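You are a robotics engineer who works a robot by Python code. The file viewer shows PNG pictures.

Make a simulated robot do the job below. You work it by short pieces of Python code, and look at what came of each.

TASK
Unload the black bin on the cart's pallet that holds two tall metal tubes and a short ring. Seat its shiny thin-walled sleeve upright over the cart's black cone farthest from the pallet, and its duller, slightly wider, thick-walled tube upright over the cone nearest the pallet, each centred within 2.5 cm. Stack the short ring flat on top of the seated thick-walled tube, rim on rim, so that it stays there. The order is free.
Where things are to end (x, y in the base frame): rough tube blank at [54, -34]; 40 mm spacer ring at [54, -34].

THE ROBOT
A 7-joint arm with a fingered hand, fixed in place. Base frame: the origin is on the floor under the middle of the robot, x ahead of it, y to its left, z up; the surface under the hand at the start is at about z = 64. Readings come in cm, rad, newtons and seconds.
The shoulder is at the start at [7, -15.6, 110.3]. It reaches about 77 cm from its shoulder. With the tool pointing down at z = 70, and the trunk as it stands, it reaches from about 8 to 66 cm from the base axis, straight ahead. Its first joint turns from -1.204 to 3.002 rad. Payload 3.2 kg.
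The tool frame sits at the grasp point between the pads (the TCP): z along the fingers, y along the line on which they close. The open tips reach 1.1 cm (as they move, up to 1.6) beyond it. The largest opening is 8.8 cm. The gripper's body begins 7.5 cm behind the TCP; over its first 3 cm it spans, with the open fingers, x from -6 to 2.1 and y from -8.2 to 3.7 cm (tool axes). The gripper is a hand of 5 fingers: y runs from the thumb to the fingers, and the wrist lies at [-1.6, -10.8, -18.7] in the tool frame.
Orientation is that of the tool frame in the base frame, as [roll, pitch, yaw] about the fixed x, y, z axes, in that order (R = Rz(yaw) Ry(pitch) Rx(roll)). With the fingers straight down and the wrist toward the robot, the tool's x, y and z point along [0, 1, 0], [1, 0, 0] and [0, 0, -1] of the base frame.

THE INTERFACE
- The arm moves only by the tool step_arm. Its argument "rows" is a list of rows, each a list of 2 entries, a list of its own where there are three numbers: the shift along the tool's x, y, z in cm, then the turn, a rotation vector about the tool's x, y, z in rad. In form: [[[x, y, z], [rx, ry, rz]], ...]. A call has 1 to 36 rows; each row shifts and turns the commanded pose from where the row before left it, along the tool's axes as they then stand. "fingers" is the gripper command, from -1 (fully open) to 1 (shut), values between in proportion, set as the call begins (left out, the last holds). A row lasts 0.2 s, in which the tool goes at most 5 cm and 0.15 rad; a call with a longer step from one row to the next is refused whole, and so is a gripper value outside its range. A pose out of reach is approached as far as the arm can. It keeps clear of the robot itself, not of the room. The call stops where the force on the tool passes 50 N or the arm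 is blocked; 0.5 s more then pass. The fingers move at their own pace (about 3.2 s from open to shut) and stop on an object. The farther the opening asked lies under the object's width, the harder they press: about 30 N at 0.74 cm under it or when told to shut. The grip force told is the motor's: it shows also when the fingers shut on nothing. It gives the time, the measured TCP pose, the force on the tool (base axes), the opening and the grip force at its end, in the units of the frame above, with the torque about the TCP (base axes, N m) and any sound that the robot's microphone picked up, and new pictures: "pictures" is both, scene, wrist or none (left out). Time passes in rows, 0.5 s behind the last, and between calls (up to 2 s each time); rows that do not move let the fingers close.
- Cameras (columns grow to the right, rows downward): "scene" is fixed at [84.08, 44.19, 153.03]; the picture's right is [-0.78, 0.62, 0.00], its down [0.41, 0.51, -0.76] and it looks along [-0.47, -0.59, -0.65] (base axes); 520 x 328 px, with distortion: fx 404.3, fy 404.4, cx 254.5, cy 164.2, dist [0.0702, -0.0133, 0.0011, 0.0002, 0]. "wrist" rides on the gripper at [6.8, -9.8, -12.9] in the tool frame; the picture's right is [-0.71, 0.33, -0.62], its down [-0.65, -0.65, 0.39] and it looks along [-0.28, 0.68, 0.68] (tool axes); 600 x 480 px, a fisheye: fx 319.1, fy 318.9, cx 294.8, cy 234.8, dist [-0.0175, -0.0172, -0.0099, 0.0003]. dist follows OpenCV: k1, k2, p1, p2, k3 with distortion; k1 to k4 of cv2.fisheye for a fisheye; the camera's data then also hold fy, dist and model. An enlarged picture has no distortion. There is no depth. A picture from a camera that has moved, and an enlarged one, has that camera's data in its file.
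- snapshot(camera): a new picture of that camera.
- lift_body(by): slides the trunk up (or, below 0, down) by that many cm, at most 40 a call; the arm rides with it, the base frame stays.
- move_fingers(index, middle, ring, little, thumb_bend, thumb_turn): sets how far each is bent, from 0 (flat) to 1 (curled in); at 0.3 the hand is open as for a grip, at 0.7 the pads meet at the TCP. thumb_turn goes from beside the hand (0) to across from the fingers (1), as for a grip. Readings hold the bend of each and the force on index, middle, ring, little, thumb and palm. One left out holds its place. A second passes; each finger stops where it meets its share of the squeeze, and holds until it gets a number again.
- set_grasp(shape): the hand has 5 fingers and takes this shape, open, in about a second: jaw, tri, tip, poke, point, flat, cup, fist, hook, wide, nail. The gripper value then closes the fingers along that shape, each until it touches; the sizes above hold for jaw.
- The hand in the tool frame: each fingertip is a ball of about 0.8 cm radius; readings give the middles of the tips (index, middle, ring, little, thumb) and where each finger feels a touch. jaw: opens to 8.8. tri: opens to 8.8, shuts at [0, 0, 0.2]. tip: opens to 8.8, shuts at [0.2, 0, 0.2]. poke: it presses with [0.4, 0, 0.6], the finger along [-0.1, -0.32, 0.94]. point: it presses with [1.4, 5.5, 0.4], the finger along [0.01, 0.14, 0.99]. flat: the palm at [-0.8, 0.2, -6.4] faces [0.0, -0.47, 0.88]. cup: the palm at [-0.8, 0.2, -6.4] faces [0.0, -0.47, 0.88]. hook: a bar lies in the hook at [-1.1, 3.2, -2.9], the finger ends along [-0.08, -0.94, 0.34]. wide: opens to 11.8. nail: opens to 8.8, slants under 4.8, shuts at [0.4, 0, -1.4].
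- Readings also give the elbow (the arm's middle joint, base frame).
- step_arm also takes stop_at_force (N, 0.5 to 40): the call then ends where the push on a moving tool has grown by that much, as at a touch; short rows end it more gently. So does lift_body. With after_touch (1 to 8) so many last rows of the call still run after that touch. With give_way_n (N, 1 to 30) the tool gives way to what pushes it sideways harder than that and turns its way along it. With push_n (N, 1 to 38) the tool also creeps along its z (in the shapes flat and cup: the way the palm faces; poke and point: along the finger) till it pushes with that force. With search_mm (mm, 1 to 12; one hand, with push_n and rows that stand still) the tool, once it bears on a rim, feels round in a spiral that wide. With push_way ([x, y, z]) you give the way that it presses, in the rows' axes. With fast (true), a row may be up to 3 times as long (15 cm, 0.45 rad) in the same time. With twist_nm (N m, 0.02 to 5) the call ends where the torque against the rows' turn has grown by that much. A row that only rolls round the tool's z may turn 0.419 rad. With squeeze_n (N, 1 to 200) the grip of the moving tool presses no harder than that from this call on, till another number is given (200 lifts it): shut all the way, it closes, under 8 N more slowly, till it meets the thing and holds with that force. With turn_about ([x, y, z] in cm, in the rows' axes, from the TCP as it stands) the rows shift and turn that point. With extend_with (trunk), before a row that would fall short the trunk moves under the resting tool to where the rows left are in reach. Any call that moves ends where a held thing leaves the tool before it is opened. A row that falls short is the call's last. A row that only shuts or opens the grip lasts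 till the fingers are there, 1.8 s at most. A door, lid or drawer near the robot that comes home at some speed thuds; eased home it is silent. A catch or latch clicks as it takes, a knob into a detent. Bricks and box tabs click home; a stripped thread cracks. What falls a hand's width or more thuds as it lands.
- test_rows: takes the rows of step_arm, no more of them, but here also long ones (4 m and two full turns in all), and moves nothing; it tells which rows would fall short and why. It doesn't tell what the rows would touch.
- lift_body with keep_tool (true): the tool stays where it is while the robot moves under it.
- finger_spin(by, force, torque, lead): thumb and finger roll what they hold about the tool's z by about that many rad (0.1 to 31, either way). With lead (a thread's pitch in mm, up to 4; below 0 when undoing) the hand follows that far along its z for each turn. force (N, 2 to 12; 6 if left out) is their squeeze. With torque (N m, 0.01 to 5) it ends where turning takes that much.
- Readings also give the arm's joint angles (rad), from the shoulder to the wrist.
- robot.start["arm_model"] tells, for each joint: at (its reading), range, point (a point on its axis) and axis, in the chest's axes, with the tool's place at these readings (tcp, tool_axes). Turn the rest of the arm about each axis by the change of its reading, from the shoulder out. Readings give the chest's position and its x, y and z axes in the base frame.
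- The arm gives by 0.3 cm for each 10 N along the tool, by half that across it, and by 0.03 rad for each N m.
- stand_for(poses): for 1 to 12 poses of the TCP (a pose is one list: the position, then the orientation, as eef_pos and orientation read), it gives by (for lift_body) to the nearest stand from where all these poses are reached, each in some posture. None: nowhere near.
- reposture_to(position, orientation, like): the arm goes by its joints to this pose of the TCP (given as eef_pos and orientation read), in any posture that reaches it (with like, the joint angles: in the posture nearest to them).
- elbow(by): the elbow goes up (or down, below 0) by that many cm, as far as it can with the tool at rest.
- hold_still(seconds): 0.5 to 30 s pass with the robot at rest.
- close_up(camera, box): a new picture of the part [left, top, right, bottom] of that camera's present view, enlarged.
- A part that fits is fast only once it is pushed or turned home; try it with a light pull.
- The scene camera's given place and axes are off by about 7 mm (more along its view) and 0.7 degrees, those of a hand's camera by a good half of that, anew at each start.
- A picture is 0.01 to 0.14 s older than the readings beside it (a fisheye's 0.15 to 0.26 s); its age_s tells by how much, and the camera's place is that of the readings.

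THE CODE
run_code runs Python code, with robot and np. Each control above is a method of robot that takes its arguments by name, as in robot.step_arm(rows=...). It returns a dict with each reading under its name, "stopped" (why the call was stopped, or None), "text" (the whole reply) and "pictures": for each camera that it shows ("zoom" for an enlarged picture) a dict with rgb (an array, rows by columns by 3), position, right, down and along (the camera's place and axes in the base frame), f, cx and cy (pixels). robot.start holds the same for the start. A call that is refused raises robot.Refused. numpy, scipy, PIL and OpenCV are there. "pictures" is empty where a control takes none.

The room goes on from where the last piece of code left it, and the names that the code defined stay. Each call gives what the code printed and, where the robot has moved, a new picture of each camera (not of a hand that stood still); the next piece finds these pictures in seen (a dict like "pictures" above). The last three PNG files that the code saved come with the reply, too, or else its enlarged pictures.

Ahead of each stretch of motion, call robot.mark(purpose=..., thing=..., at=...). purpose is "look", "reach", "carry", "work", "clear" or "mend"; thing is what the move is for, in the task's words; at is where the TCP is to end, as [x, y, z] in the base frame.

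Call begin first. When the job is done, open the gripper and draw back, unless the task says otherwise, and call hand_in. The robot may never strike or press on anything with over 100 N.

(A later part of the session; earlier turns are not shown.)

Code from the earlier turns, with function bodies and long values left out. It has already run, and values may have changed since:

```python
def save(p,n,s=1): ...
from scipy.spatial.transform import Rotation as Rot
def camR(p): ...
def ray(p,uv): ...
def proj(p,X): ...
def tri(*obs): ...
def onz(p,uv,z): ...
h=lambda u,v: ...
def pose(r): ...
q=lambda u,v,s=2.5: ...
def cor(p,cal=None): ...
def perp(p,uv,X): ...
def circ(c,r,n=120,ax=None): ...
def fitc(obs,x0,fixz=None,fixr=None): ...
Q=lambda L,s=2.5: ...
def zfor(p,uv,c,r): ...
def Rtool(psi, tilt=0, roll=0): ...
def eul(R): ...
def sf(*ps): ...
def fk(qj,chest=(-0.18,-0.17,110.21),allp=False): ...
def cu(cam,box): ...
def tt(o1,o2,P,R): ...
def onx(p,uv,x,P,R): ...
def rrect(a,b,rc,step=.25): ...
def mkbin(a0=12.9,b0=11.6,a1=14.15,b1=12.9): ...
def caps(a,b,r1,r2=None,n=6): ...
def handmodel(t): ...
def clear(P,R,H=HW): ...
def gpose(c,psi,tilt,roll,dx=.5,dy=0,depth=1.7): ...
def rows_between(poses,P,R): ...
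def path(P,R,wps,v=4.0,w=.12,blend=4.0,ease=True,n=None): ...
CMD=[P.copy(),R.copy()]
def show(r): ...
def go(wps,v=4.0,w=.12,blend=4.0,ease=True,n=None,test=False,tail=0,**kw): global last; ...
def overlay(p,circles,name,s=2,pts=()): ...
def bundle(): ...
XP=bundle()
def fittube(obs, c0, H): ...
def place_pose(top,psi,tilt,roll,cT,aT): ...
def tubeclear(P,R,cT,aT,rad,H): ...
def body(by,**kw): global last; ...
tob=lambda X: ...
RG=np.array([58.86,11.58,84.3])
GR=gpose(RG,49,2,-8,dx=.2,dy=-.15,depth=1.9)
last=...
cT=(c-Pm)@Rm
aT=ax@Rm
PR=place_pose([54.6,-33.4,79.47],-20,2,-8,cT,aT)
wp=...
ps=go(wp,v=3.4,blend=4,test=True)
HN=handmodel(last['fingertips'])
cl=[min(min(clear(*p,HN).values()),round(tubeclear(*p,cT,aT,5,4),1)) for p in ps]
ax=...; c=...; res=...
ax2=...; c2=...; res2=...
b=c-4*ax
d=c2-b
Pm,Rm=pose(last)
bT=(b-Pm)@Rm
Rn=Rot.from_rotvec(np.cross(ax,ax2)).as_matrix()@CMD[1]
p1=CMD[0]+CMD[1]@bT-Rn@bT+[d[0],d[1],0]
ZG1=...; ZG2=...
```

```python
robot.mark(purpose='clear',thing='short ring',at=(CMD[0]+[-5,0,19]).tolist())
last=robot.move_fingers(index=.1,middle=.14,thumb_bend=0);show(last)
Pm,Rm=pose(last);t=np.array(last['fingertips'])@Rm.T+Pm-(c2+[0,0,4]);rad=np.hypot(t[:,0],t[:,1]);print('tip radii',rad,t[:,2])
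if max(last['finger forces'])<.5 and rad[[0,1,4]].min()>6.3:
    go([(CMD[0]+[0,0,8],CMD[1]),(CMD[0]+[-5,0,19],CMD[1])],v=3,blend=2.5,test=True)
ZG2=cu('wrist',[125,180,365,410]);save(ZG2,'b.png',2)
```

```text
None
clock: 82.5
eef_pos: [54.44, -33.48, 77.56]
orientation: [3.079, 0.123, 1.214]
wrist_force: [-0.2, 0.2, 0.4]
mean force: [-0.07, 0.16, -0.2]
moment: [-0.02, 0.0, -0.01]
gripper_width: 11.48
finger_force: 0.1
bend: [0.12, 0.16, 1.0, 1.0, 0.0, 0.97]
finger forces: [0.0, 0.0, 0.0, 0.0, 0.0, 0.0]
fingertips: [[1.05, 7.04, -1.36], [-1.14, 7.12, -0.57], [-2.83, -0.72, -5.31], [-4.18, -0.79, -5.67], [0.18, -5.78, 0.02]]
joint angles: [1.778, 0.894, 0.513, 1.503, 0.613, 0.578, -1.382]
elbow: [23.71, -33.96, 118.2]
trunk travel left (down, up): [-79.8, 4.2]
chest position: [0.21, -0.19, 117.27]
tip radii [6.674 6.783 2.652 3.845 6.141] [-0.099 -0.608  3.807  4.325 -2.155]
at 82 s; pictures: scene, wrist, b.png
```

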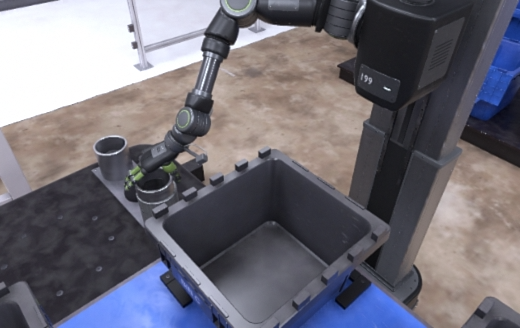

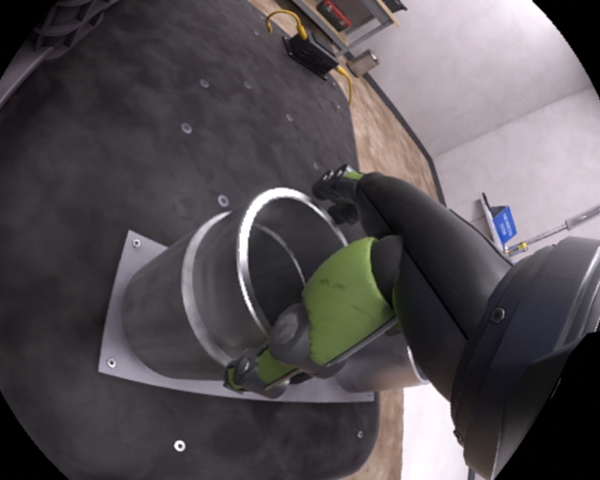

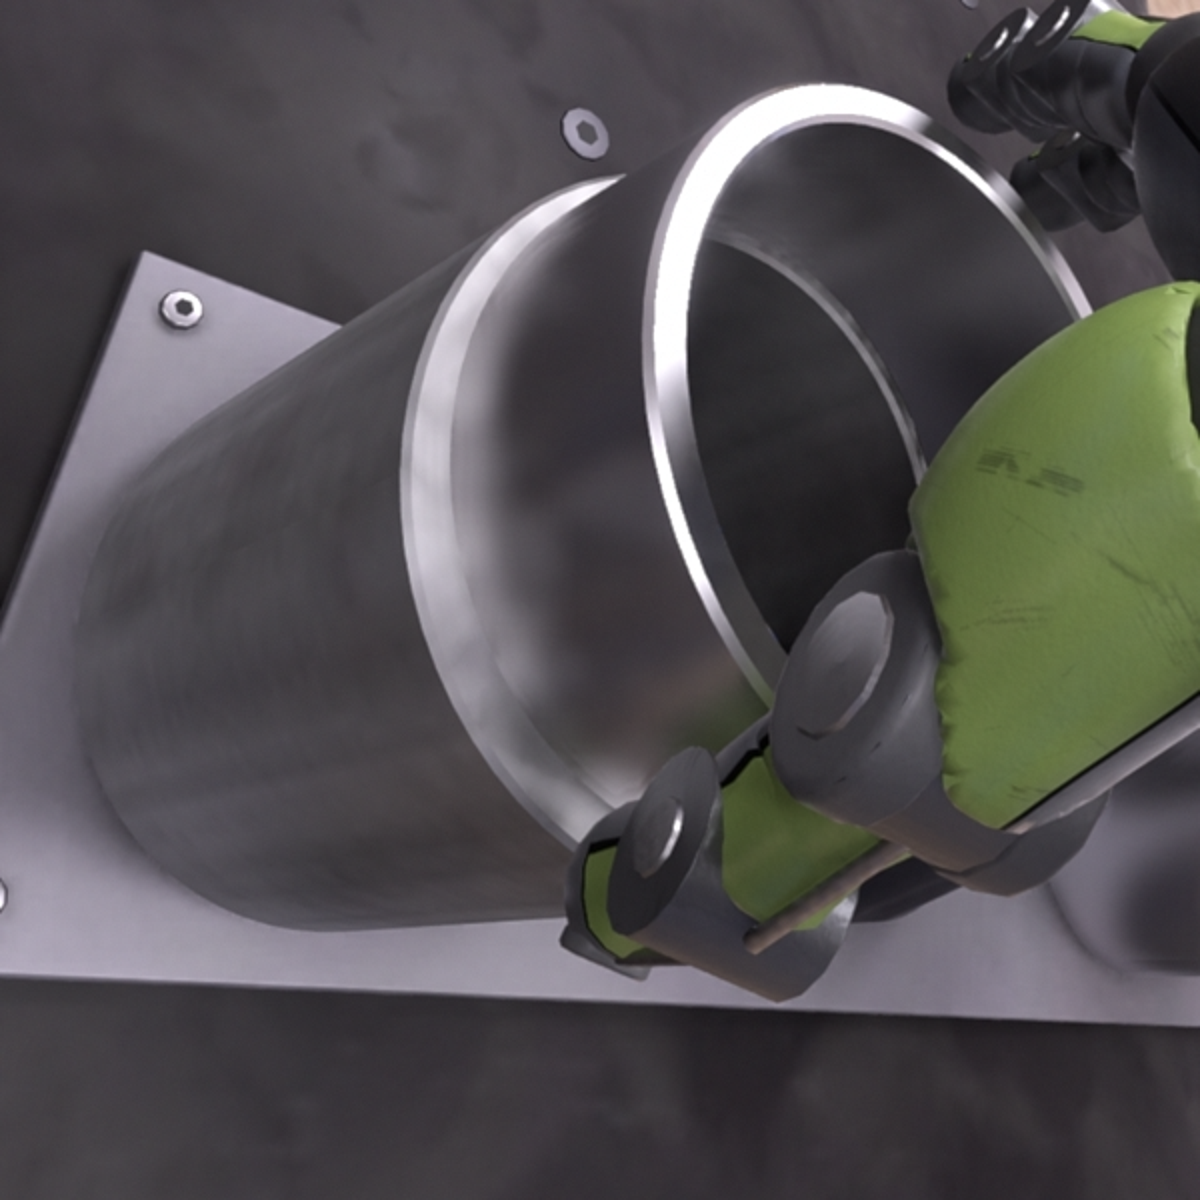

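```python
back=-Rtool(-20)[:,1]
robot.mark(purpose='clear',thing='short ring',at=(CMD[0]+back*7+[0,0,21]).tolist())
go([(CMD[0]+back*.45+[0,0,1.2],CMD[1]),(CMD[0]+back*.9+[0,0,7],CMD[1])],v=1.8,blend=.5)
if not last['stopped']:
    go([(CMD[0]+back*6+[0,0,14],CMD[1])],v=3,fingers=-1)
ZF1=cu('scene',[85,125,200,225]);ZF2=cu('wrist',[185,230,330,380]);save(ZF1,'a.png',2.5);save(ZF2,'b.png',2)
```

```text
None
clock: 84.3
eef_pos: [53.61, -33.19, 84.67]
orientation: [3.078, 0.121, 1.214]
wrist_force: [-0.6, 0.5, 0.5]
moment: [-0.01, 0.01, 0.0]
gripper_width: 11.49
finger_force: 0.1
bend: [0.13, 0.14, 1.0, 1.0, 0.02, 0.97]
finger forces: [0.0, 0.1, 0.0, 0.1, 0.1, 0.0]
fingertips: [[1.1, 7.02, -1.41], [-1.05, 7.39, -0.56], [-2.83, -0.72, -5.31], [-4.18, -0.79, -5.67], [0.18, -5.78, 0.02]]
joint angles: [2.108, 1.005, 0.391, 1.719, 0.759, 0.665, -1.578]
elbow: [20.66, -35.96, 122.18]
joints allow a turn about the tool's z of: [1.92, -0.524]
trunk travel left (down, up): [-79.8, 4.2]
chest position: [0.2, -0.19, 117.27]
meas-cmd [ 0.006 -0.038  0.1  ] [ 0.001 -0.003  0.   ]
None
clock: 86.8
eef_pos: [47.86, -31.21, 98.41]
orientation: [3.078, 0.121, 1.214]
wrist_force: [-0.3, 1.1, 0.6]
moment: [-0.02, 0.03, -0.01]
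gripper_width: 11.78
finger_force: 0.2
bend: [0.2, 0.21, 0.18, 0.08, 0.0, 0.96]
finger forces: [0.0, 0.0, 0.0, 0.0, 0.0, 0.0]
fingertips: [[0.83, 6.4, -1.15], [-0.99, 6.71, -0.59], [-2.81, 6.72, -1.17], [-4.9, 6.01, -3.14], [0.01, -6.8, -0.37]]
joint angles: [2.765, 1.573, 0.358, 2.143, 0.901, 1.236, -2.136]
elbow: [10.02, -40.5, 117.01]
joints allow a turn about the tool's z of: [5.411, -0.524]
trunk travel left (down, up): [-79.8, 4.2]
chest position: [0.04, -0.27, 117.04]
meas-cmd [-0.106 -0.11  -0.16 ] [ 0.001 -0.003  0.   ]
at 87 s; pictures: scene, wrist, a.png, b.png
```

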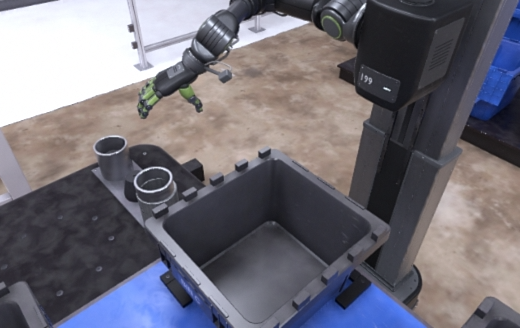

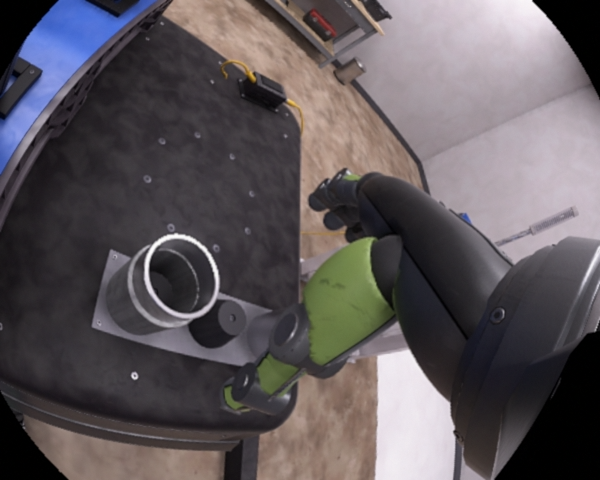

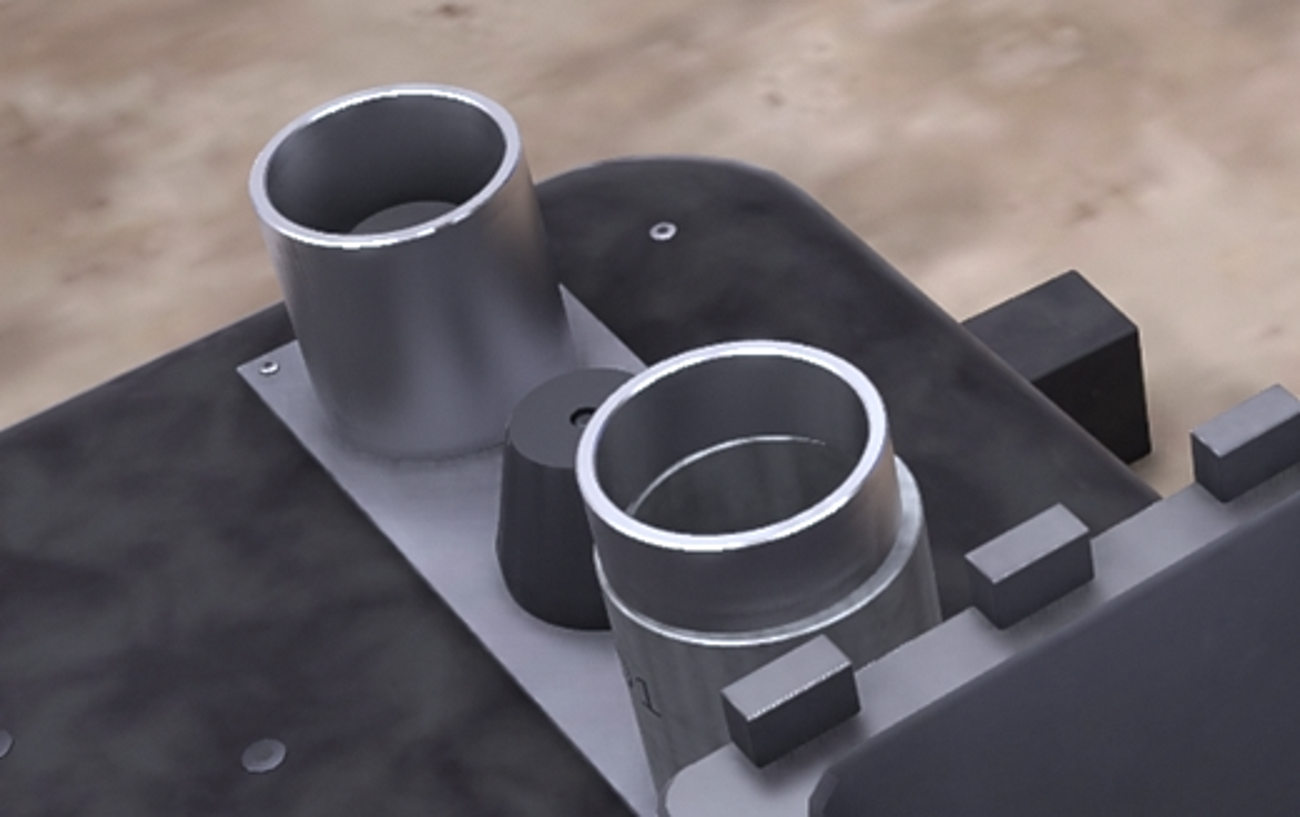

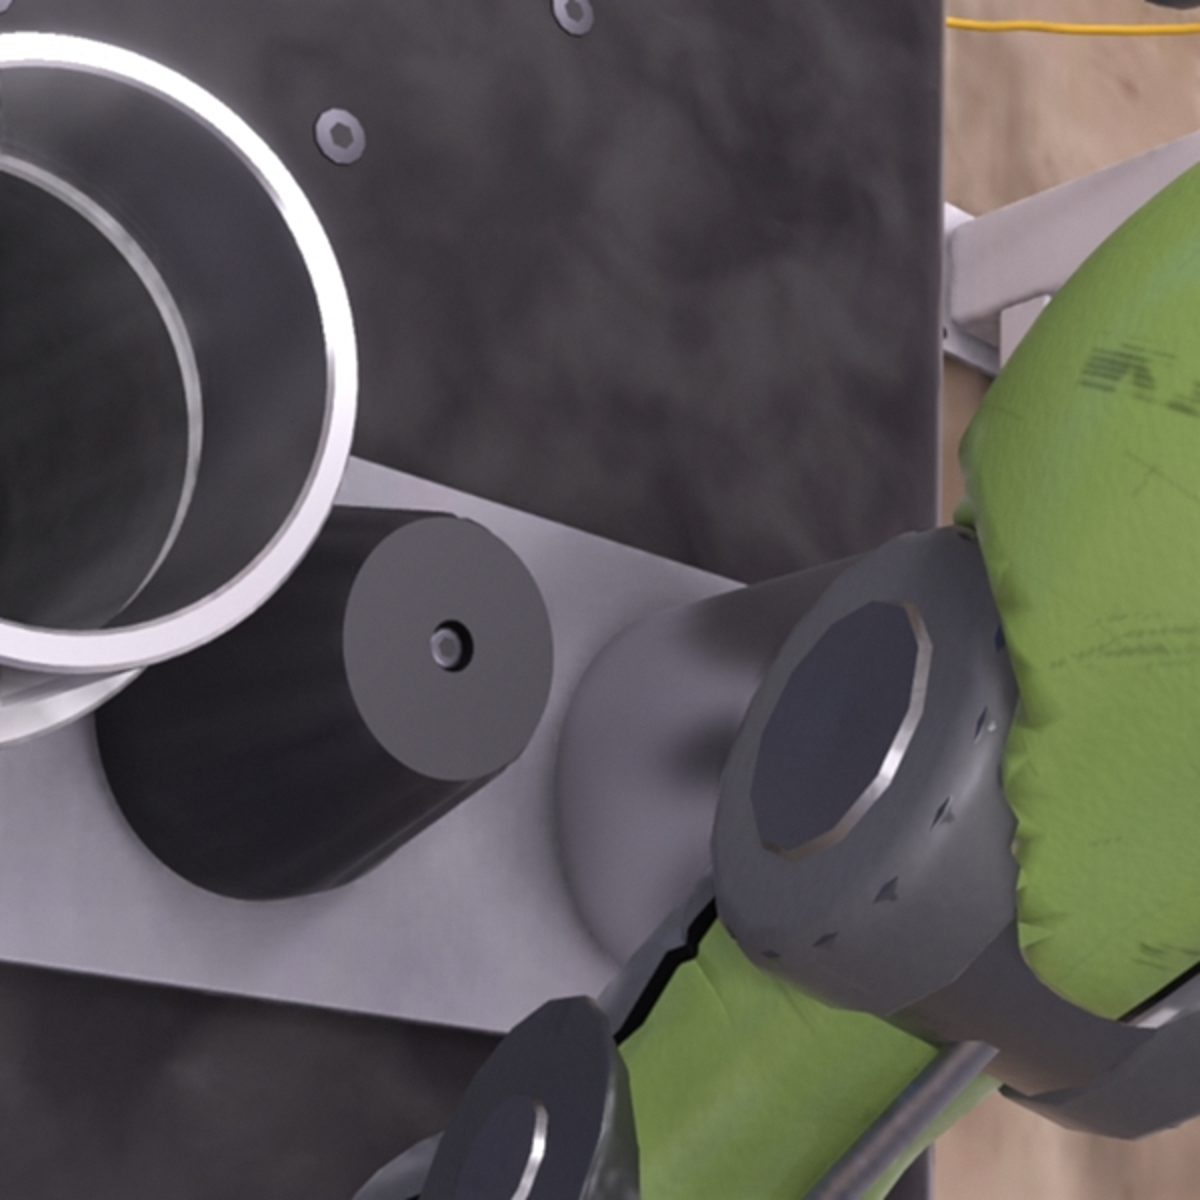

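```python
ZF3=cu('wrist',[105,228,225,338]);save(ZF3,'a.png',1.6)
print('sleeve',fitc([(ZF1,Q([(249,187),(521,145),(415,85),(355,248)]))],[55.9,-59.8,75.4,5],fixz=75.4),'cone',XP['coneF'])
print('ring',fitc([(ZF1,Q([(575,465),(888,425),(755,341),(705,551)])),(ZF2,Q([(35,31),(358,385),(75,675)],2))],[54.6,-33.4,79.4,5]))
print('thick',fitc([(ZF1,Q([(593,555),(924,515),(730,646),(897,457)]))],[54.6,-33.4,75.4,5.4],fixz=75.4),'cone',XP['coneN'])
```

```text
sleeve (array([ 55.917, -59.79 ,  75.4  ,   4.986]), 0.009) cone [ 55.828 -59.748  71.379]
ring (array([ 54.822, -33.481,  79.441,   5.017]), 0.035)
thick (array([ 54.566, -33.403,  75.4  ,   5.419]), 0.029) cone [ 54.463 -33.318  71.382]
at 87 s; pictures: a.png
```

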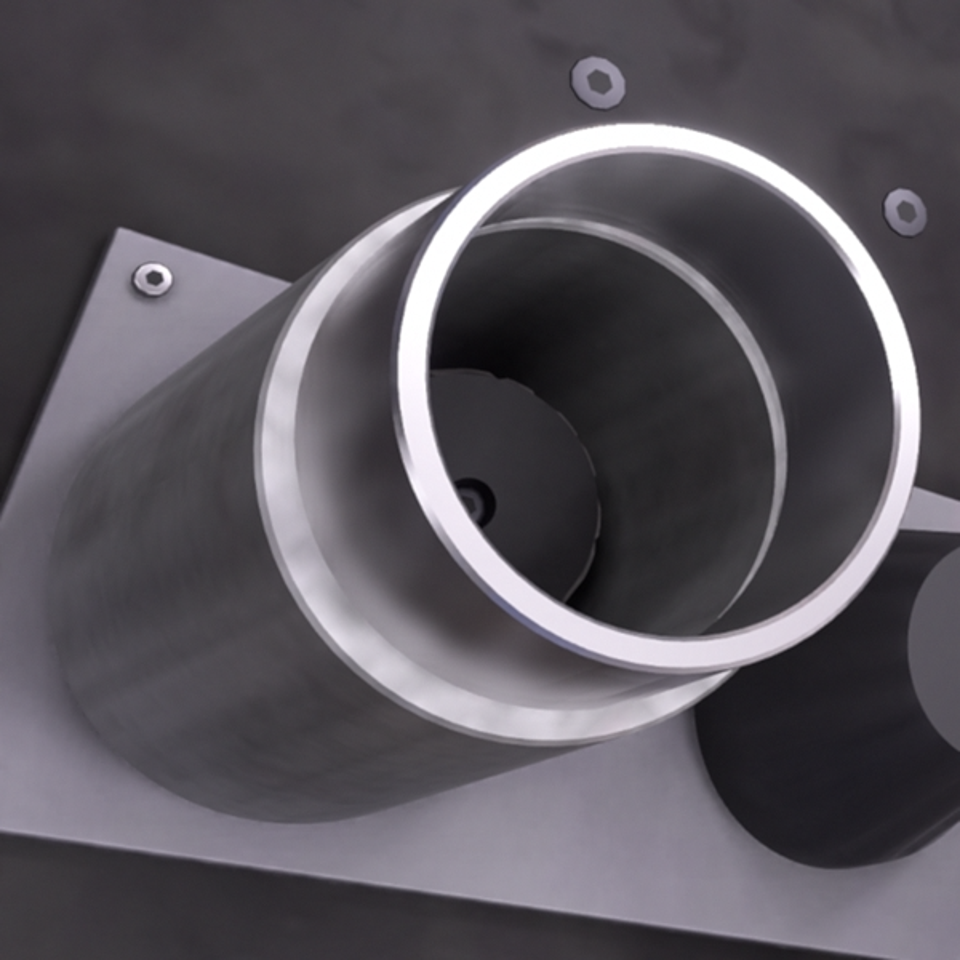

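Request:
hand_in()

```text
Handed in.
```

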